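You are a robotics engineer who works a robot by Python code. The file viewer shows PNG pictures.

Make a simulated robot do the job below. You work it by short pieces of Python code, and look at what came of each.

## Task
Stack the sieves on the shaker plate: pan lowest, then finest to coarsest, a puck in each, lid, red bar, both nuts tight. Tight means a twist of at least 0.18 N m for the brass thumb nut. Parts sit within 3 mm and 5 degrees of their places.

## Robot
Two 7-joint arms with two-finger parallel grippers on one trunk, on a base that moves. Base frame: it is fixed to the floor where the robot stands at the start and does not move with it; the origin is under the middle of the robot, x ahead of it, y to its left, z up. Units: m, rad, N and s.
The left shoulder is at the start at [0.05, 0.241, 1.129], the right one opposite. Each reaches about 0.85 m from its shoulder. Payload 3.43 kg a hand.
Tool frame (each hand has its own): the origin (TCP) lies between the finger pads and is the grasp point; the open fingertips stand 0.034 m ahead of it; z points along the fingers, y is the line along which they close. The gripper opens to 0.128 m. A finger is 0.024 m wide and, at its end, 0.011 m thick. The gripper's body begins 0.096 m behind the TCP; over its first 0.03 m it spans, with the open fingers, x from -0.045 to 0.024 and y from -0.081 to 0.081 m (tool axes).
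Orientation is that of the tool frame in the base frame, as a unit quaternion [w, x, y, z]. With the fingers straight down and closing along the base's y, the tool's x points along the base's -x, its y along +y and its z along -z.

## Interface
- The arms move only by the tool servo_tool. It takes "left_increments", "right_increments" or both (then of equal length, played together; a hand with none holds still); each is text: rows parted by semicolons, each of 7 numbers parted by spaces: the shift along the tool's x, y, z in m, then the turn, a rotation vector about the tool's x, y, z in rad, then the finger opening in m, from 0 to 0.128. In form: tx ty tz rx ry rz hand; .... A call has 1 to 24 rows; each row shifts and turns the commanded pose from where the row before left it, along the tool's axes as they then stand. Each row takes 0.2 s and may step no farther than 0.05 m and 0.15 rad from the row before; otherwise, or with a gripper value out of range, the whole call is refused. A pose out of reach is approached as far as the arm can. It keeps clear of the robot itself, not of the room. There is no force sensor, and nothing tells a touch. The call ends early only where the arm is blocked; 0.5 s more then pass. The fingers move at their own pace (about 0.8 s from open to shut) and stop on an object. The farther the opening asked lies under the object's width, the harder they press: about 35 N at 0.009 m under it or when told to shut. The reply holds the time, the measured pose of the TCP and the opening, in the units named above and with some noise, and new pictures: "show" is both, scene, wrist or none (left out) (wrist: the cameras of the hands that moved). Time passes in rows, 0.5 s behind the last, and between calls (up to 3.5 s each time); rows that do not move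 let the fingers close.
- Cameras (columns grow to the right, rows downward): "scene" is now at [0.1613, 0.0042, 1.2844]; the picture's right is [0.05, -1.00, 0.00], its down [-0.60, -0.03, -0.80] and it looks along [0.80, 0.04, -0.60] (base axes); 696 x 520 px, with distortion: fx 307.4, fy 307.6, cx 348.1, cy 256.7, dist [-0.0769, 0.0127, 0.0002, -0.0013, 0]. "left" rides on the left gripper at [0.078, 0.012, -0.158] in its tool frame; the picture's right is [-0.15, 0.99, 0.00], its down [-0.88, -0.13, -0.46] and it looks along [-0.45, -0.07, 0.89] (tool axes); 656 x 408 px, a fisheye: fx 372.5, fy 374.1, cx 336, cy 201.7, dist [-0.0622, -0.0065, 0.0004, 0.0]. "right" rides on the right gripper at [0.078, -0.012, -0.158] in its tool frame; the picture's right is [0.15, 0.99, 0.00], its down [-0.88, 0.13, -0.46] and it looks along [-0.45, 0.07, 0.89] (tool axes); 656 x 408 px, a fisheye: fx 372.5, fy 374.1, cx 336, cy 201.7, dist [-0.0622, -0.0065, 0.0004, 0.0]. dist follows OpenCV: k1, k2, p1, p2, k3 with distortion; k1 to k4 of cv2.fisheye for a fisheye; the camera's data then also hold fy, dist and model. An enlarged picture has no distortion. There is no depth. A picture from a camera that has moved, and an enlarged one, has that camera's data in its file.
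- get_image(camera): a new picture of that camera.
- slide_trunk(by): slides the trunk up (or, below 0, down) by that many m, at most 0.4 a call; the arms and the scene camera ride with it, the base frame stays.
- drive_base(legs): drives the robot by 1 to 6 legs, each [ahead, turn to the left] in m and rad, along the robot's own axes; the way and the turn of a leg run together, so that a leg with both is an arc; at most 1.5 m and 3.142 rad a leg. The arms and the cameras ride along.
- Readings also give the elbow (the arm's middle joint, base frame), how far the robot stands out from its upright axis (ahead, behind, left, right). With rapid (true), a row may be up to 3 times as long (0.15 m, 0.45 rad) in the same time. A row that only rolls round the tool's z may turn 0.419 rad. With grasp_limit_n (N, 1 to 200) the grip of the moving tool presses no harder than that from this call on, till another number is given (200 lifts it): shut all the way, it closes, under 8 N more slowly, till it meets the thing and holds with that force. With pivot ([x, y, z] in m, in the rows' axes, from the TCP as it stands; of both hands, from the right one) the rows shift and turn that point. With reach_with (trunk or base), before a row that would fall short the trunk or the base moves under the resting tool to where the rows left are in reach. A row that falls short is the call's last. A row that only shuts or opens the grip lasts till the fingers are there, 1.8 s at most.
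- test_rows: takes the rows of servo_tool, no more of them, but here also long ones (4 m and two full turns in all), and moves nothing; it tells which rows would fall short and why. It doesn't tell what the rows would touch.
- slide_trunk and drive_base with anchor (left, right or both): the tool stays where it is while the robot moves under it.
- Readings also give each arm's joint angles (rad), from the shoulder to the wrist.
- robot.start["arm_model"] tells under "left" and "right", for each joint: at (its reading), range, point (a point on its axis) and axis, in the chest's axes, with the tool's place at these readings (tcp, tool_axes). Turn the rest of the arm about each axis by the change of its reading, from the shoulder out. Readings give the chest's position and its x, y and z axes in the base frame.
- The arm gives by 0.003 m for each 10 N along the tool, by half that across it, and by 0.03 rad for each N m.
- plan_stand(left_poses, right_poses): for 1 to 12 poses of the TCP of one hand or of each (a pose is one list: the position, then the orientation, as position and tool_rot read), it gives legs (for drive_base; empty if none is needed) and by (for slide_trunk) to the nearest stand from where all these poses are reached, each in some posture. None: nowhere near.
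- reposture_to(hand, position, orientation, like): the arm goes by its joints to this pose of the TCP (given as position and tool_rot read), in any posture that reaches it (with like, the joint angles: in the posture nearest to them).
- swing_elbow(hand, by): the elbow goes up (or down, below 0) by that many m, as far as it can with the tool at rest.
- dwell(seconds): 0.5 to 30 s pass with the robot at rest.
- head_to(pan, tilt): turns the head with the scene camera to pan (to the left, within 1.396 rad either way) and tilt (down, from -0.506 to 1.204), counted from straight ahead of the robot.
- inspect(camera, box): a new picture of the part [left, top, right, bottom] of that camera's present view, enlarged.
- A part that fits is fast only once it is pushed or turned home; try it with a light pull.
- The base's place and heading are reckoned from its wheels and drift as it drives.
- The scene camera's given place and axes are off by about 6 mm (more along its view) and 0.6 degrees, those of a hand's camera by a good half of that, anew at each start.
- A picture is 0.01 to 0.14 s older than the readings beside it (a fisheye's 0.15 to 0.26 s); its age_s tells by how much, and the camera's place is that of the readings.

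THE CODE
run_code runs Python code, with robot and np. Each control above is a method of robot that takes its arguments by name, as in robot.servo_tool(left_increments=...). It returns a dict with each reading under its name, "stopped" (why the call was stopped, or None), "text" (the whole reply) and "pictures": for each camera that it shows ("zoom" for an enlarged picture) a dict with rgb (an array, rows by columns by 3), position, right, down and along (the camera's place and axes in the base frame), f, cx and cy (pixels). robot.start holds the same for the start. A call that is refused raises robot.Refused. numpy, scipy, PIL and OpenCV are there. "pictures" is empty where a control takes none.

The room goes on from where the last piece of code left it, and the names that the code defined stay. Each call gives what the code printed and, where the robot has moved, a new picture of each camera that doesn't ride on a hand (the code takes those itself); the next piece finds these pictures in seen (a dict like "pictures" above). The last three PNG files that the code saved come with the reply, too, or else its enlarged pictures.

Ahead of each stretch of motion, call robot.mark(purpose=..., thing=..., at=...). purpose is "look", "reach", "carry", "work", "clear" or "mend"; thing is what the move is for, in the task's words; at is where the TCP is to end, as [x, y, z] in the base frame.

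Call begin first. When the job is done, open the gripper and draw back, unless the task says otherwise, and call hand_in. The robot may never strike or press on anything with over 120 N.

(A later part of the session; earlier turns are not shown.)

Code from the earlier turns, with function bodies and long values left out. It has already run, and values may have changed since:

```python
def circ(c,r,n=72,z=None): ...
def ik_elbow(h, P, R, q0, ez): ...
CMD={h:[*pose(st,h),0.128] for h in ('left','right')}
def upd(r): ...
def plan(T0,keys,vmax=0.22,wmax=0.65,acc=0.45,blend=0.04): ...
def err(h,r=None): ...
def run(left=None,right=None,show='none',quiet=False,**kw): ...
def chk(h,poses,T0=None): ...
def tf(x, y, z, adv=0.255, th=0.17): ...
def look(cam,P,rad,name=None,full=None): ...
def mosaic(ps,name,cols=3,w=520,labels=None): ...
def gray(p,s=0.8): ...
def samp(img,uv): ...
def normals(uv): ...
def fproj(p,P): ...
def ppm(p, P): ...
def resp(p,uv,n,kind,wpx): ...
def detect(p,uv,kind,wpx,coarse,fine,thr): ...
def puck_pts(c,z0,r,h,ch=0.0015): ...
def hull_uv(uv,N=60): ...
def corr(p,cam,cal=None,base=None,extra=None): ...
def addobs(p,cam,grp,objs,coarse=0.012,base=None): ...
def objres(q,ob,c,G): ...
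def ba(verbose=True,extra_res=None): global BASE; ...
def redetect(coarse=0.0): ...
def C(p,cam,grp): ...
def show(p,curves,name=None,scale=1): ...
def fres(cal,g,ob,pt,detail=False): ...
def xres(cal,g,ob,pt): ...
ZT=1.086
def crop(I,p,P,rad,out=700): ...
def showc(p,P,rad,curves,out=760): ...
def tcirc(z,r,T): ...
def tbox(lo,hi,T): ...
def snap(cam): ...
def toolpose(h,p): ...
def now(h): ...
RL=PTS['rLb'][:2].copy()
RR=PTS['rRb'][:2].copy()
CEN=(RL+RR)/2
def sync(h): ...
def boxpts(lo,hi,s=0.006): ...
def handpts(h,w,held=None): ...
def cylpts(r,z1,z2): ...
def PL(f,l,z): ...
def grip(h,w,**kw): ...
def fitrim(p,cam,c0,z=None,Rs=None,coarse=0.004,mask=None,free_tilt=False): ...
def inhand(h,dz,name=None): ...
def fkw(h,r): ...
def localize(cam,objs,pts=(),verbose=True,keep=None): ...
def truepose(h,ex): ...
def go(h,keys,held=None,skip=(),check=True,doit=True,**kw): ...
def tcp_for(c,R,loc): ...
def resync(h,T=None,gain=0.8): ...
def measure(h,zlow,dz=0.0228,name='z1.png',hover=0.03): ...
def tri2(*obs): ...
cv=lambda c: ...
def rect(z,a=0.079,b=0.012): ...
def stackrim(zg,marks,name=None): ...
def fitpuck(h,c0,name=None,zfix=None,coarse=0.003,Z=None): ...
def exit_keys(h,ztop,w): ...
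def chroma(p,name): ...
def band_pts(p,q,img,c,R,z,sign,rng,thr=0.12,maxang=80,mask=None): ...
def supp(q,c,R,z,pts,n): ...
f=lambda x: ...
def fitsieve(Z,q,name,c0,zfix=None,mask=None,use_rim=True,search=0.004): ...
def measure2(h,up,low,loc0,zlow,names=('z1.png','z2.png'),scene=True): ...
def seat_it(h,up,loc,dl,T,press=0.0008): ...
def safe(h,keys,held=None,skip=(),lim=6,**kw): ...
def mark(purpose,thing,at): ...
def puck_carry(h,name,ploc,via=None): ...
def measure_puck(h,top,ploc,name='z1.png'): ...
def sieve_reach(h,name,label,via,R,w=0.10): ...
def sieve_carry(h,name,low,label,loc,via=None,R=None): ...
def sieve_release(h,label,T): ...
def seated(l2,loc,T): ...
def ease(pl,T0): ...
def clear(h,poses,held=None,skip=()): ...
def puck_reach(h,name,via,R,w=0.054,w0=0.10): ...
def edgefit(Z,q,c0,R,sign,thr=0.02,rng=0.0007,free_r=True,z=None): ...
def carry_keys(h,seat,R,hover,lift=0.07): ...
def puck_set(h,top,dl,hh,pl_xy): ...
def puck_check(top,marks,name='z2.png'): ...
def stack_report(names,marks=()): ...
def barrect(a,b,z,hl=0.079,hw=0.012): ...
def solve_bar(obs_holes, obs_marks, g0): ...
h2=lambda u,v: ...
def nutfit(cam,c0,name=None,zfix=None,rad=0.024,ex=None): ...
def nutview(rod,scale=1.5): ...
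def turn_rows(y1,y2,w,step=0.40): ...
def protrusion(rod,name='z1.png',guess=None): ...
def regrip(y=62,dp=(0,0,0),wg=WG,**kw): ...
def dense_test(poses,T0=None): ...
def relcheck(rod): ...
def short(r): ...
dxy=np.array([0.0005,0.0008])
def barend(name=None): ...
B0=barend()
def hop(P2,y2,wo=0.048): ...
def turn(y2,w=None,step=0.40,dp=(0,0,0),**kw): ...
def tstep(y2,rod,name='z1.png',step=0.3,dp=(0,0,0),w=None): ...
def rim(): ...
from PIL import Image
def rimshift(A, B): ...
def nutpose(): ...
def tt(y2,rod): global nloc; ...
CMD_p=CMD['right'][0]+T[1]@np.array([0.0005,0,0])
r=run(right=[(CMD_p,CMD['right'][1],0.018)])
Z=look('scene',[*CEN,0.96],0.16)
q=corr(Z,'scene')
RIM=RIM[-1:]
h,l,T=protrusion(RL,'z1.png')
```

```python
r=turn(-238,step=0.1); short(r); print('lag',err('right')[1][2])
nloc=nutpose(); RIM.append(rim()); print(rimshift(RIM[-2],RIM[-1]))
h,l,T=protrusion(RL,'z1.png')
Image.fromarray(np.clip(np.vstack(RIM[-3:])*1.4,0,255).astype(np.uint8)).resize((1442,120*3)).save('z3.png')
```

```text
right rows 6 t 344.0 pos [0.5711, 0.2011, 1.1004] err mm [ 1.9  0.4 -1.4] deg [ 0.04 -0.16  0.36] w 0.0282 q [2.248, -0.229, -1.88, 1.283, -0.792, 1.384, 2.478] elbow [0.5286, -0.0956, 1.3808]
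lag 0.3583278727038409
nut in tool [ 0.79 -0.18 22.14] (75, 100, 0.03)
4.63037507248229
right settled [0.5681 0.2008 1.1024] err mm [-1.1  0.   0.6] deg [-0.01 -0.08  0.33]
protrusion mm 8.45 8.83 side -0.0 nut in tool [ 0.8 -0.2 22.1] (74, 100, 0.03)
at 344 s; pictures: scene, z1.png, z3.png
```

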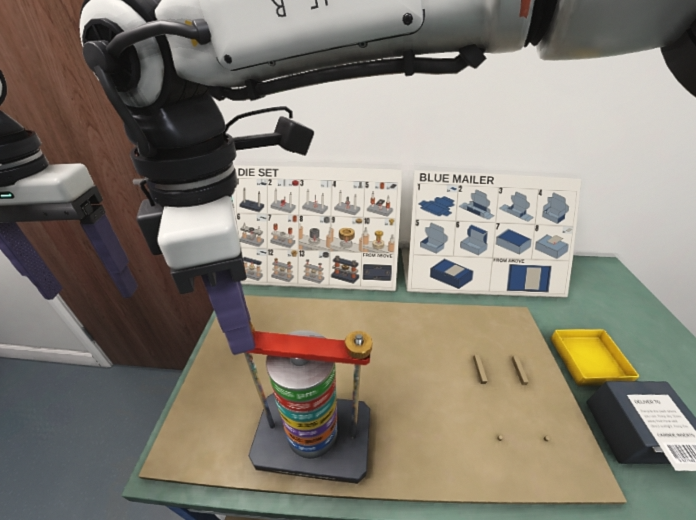

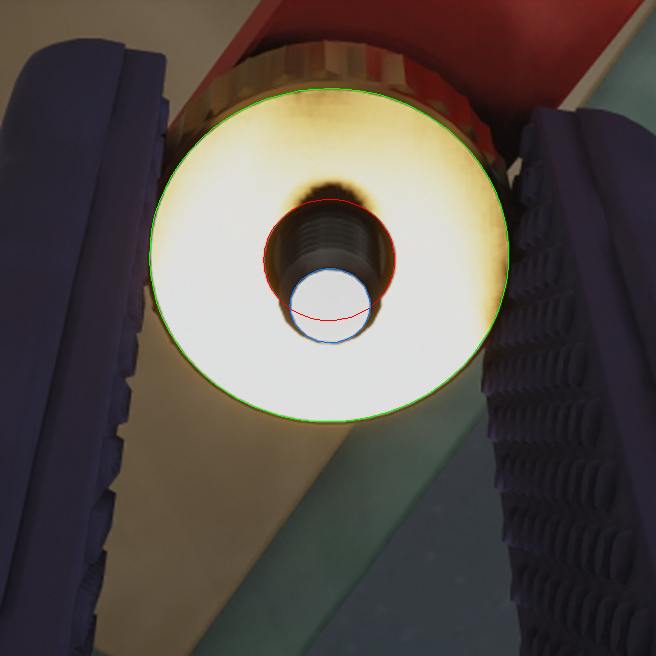

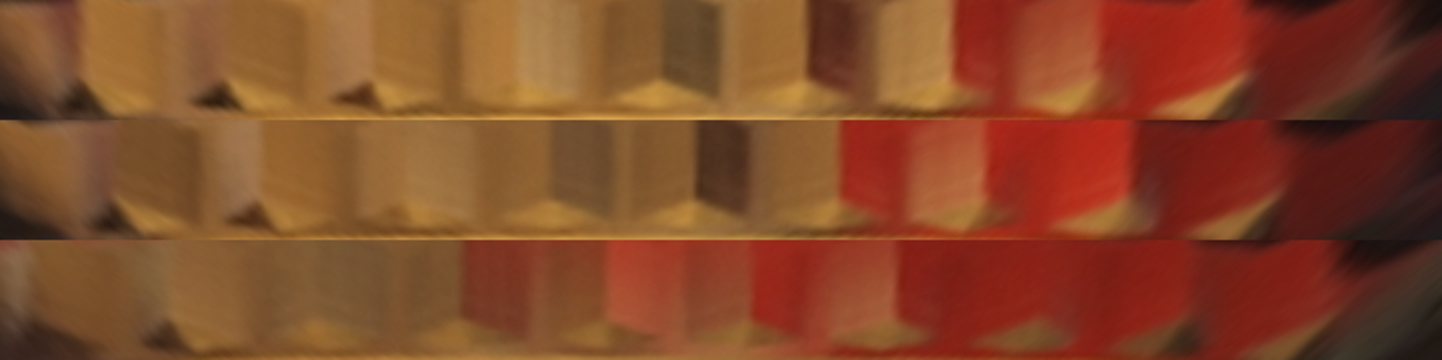

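```python
held_lag=err('right')[1][2]
mark('clear','brass thumb nut',[0.56,-0.08,1.16])
r=run(right=[(CMD['right'][0],CMD['right'][1],0.06)]); T=now('right')
print('spring-back deg',held_lag-err('right')[1][2],'N m',np.radians(held_lag-err('right')[1][2])/0.03)
print(B0); barend()
Z=look('scene',[*RR,1.07],0.03); q=corr(Z,'scene'); show(q,[],'z2.png',1.2)
```

```text
right rows 1 t 344.8 pos [0.5706, 0.2009, 1.1002] err mm [ 1.4  0.2 -1.6] deg [ 0.06  0.1  -0.15] w 0.0601 q [2.248, -0.229, -1.883, 1.285, -0.791, 1.381, 2.485] elbow [0.5232, -0.0946, 1.3748]
right settled [0.5691 0.2002 1.1012] err mm [-0.1 -0.5 -0.6] deg [ 0.04 -0.25 -0.12]
spring-back deg 0.5120548825802376 N m 0.2979014550646034
[1.0535 1.0536 1.0536]
rod [0.5824 0.0695] bar lower edge z [1.0523 1.0524 1.0525]
at 345 s; pictures: scene, z2.png
```

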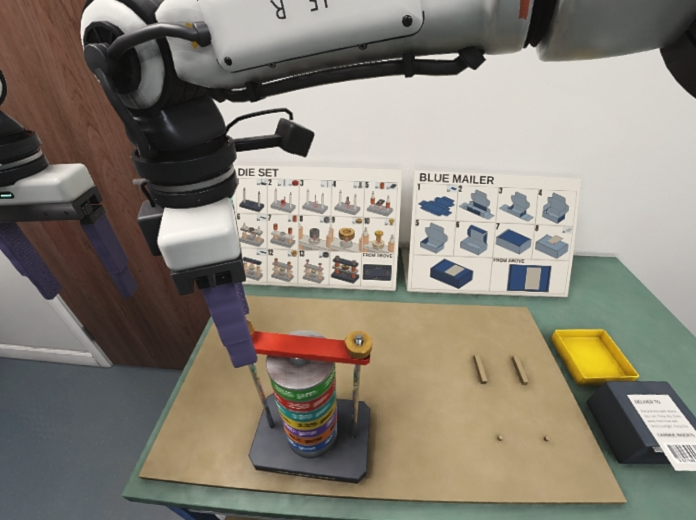

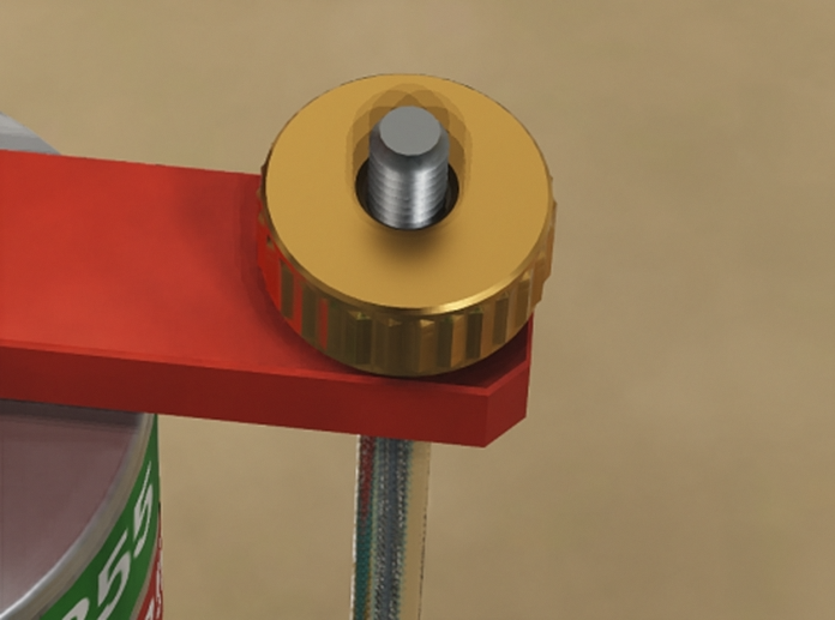

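```python
P1=CMD['right'][0].copy(); Pe=np.array([0.55,-0.06,1.18])
mark('clear','brass thumb nut',Pe.tolist())
keys=[dict(p=[*P1[:2],1.142],w=0.06,b=0.012),dict(p=Pe,w=0.08)]
pl=ease(plan(CMD['right'],keys),CMD['right']); tx=chk('right',pl); print(len(pl),tx); assert tx.startswith('every')
for p,R,w in pl[:8]: print(p)
r=run(right=pl); short(r)
stack_report(['blue','orange','purple','yellow','teal','red','green'])
snap('scene')
Z=look('scene',[*CEN,0.96],0.16); q=corr(Z,'scene'); show(q,[],'z1.png',2)
Z=look('scene',[*CEN,1.05],0.095); q=corr(Z,'scene'); show(q,[barrect(RL+dxy,RR+dxy,1.0622)],'z2.png',2)
```

```text
12 every row is in reach
[0.5692 0.2007 1.1095]
[0.5692 0.2005 1.1328]
[0.5669 0.1689 1.1466]
[0.5639 0.1286 1.1525]
[0.5609 0.0883 1.1584]
[0.558  0.048  1.1643]
[0.555  0.0078 1.1701]
[ 0.5523 -0.0294  1.1755]
right rows 12 t 347.4 pos [0.551, -0.0592, 1.1809] err mm [1.  0.8 0.9] deg [-0.26  0.01 -0.15] w 0.0801 q [2.438, 0.627, -1.775, 2.0, -0.81, 1.595, 2.466] elbow [0.5004, -0.3536, 1.3931]
blue off axis mm [-0.   0.4] (98, 100, 0, 0.06)
orange off axis mm [0.5 0.4] (99, 100, 0, 0.11)
purple off axis mm [0.7 0.4] (93, 95, 0, 0.07)
yellow off axis mm [-0.   0.4] (97, 100, 0, 0.13)
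teal off axis mm [-0.6  0.5] (96, 100, 0, 0.06)
red off axis mm [0.2 0.6] (100, 100, 0, 0.04)
green off axis mm [0.4 0.7] (91, 100, 0, 0.07)
at 347 s; pictures: scene, z1.png, z2.png
```

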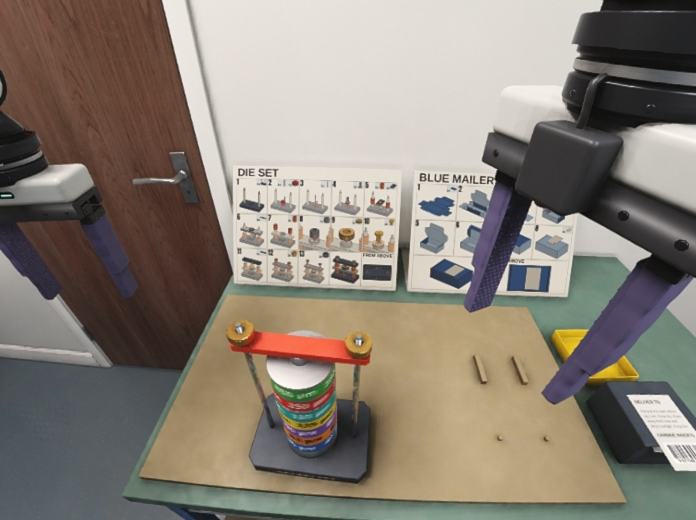

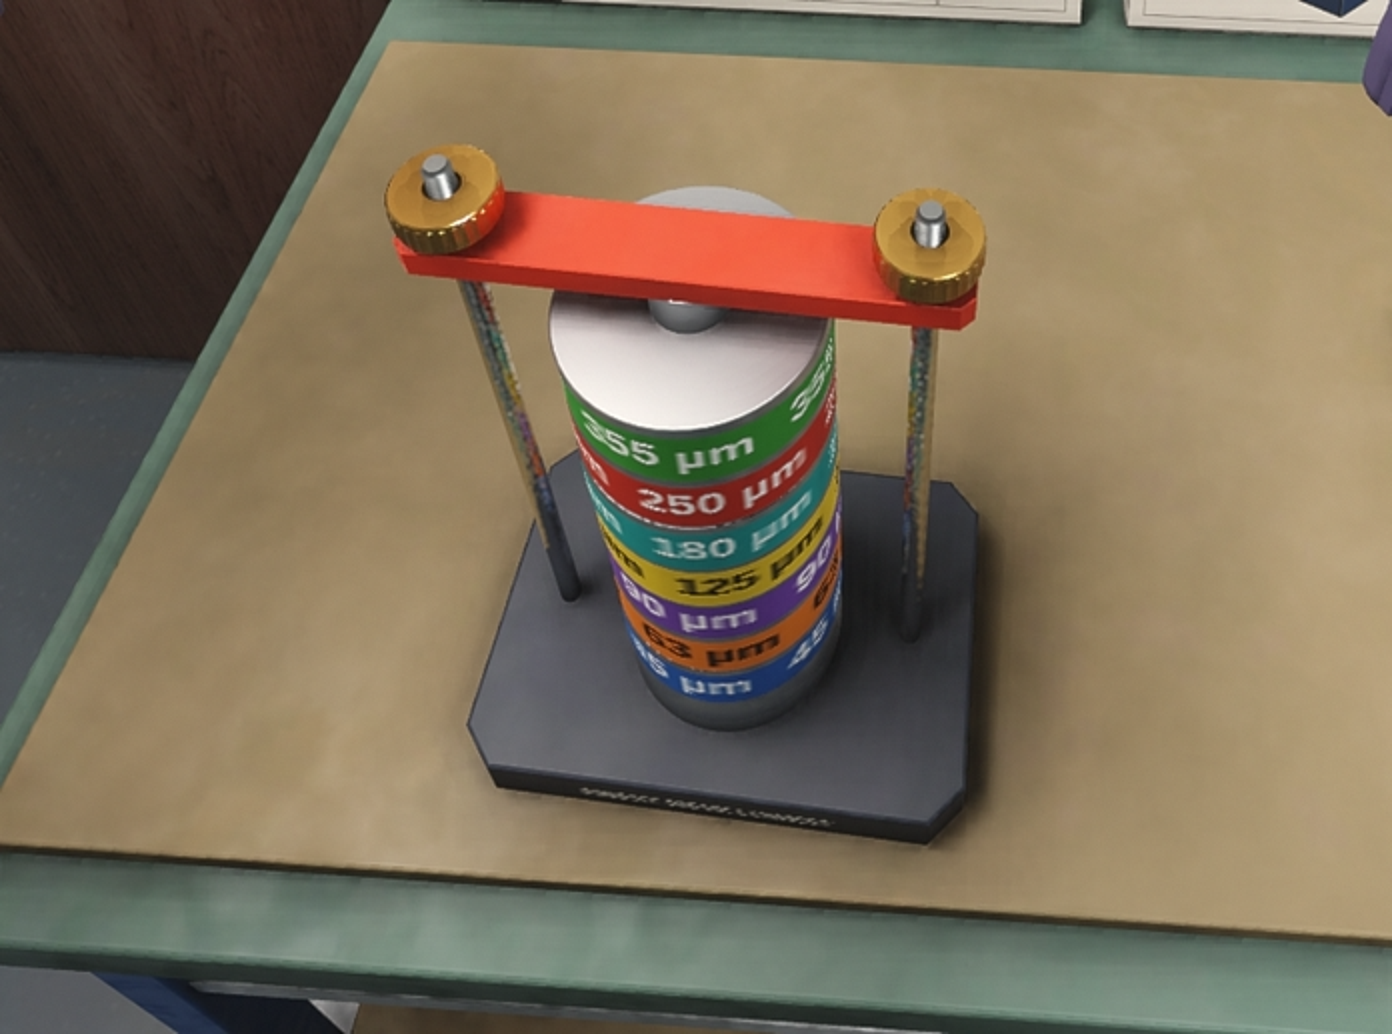

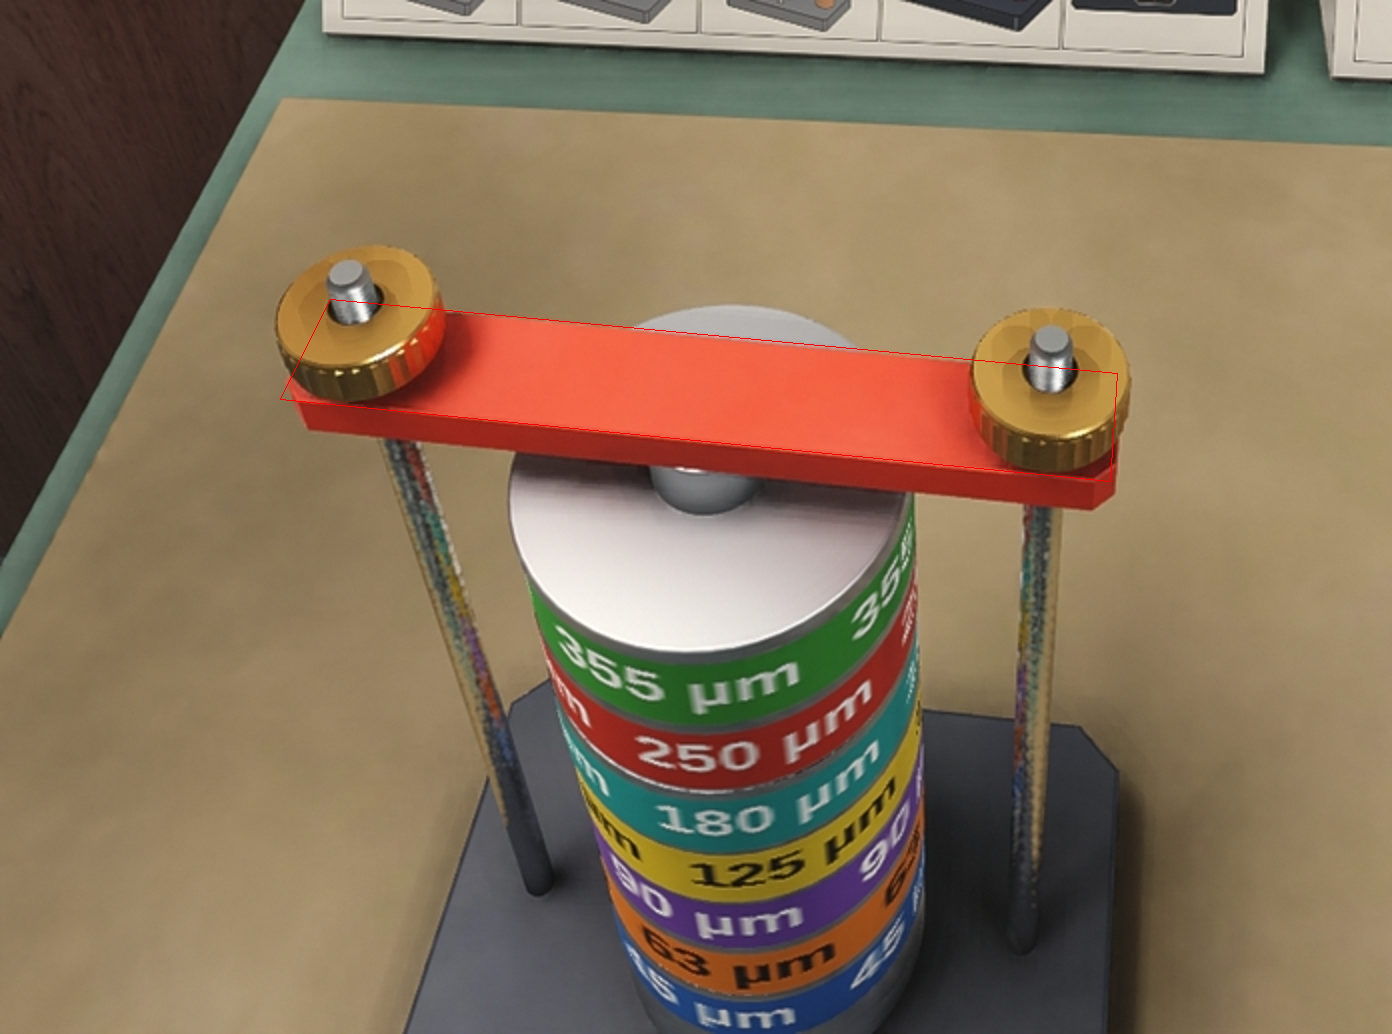

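```python
snap('scene')
for nm,rod in (('left',RL),('right',RR)):
    Z=look('scene',[*rod,ZT],0.02); q=corr(Z,'scene')
    x,pts,e=edgefit(Z,q,[rod[0]+0.0005,rod[1]+0.0005,ZT],0.003,0,thr=0.03,rng=0.001,free_r=False)
    c,i,I=nutfit('scene',np.array([x[0],x[1],ZT-0.0088]),'z1.png' if nm=='left' else 'z2.png',zfix=ZT-0.0088)
    v=c-q['position']; vh=v[:2]/np.linalg.norm(v[:2]); d=x[:2]-c[:2]
    print(nm,'rod stands proud mm',round((0.0088+(d@vh)*abs(v[2])/np.linalg.norm(v[:2]))*1000,2),'side mm',round(float(d@[-vh[1],vh[0]])*1000,2),i)
```

```text
left rod stands proud mm 8.9 side mm 0.08 (82, 97, 0.08)
right rod stands proud mm 8.96 side mm -0.02 (82, 89, 0.11)
at 347 s; pictures: z1.png, z2.png
```

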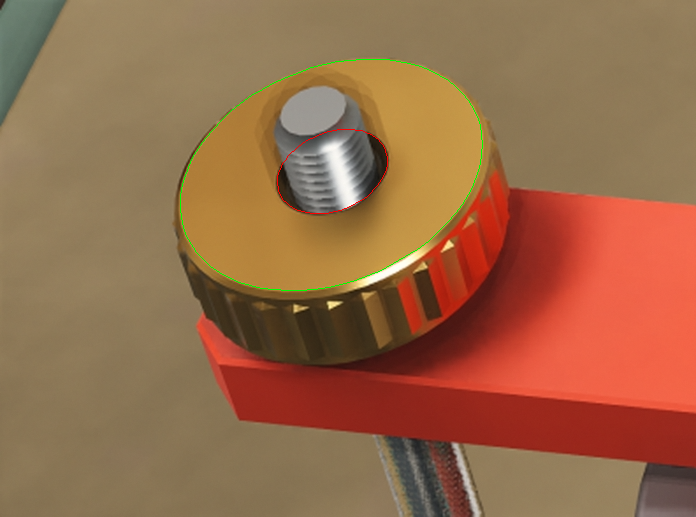

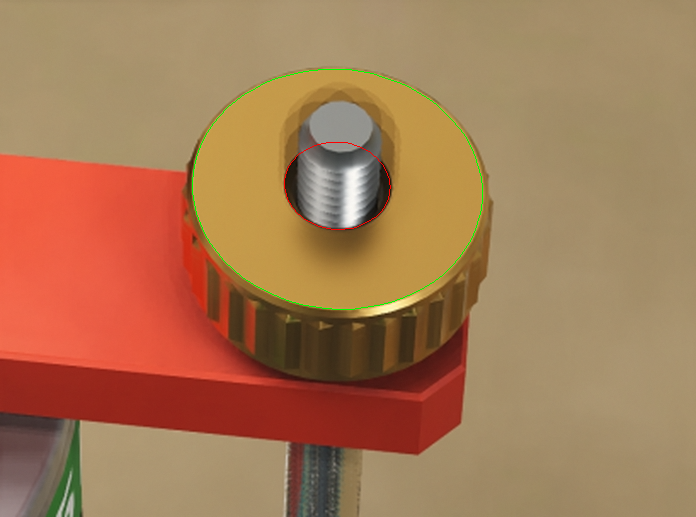

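Request:
hand_in()

```text
Handed in.
```

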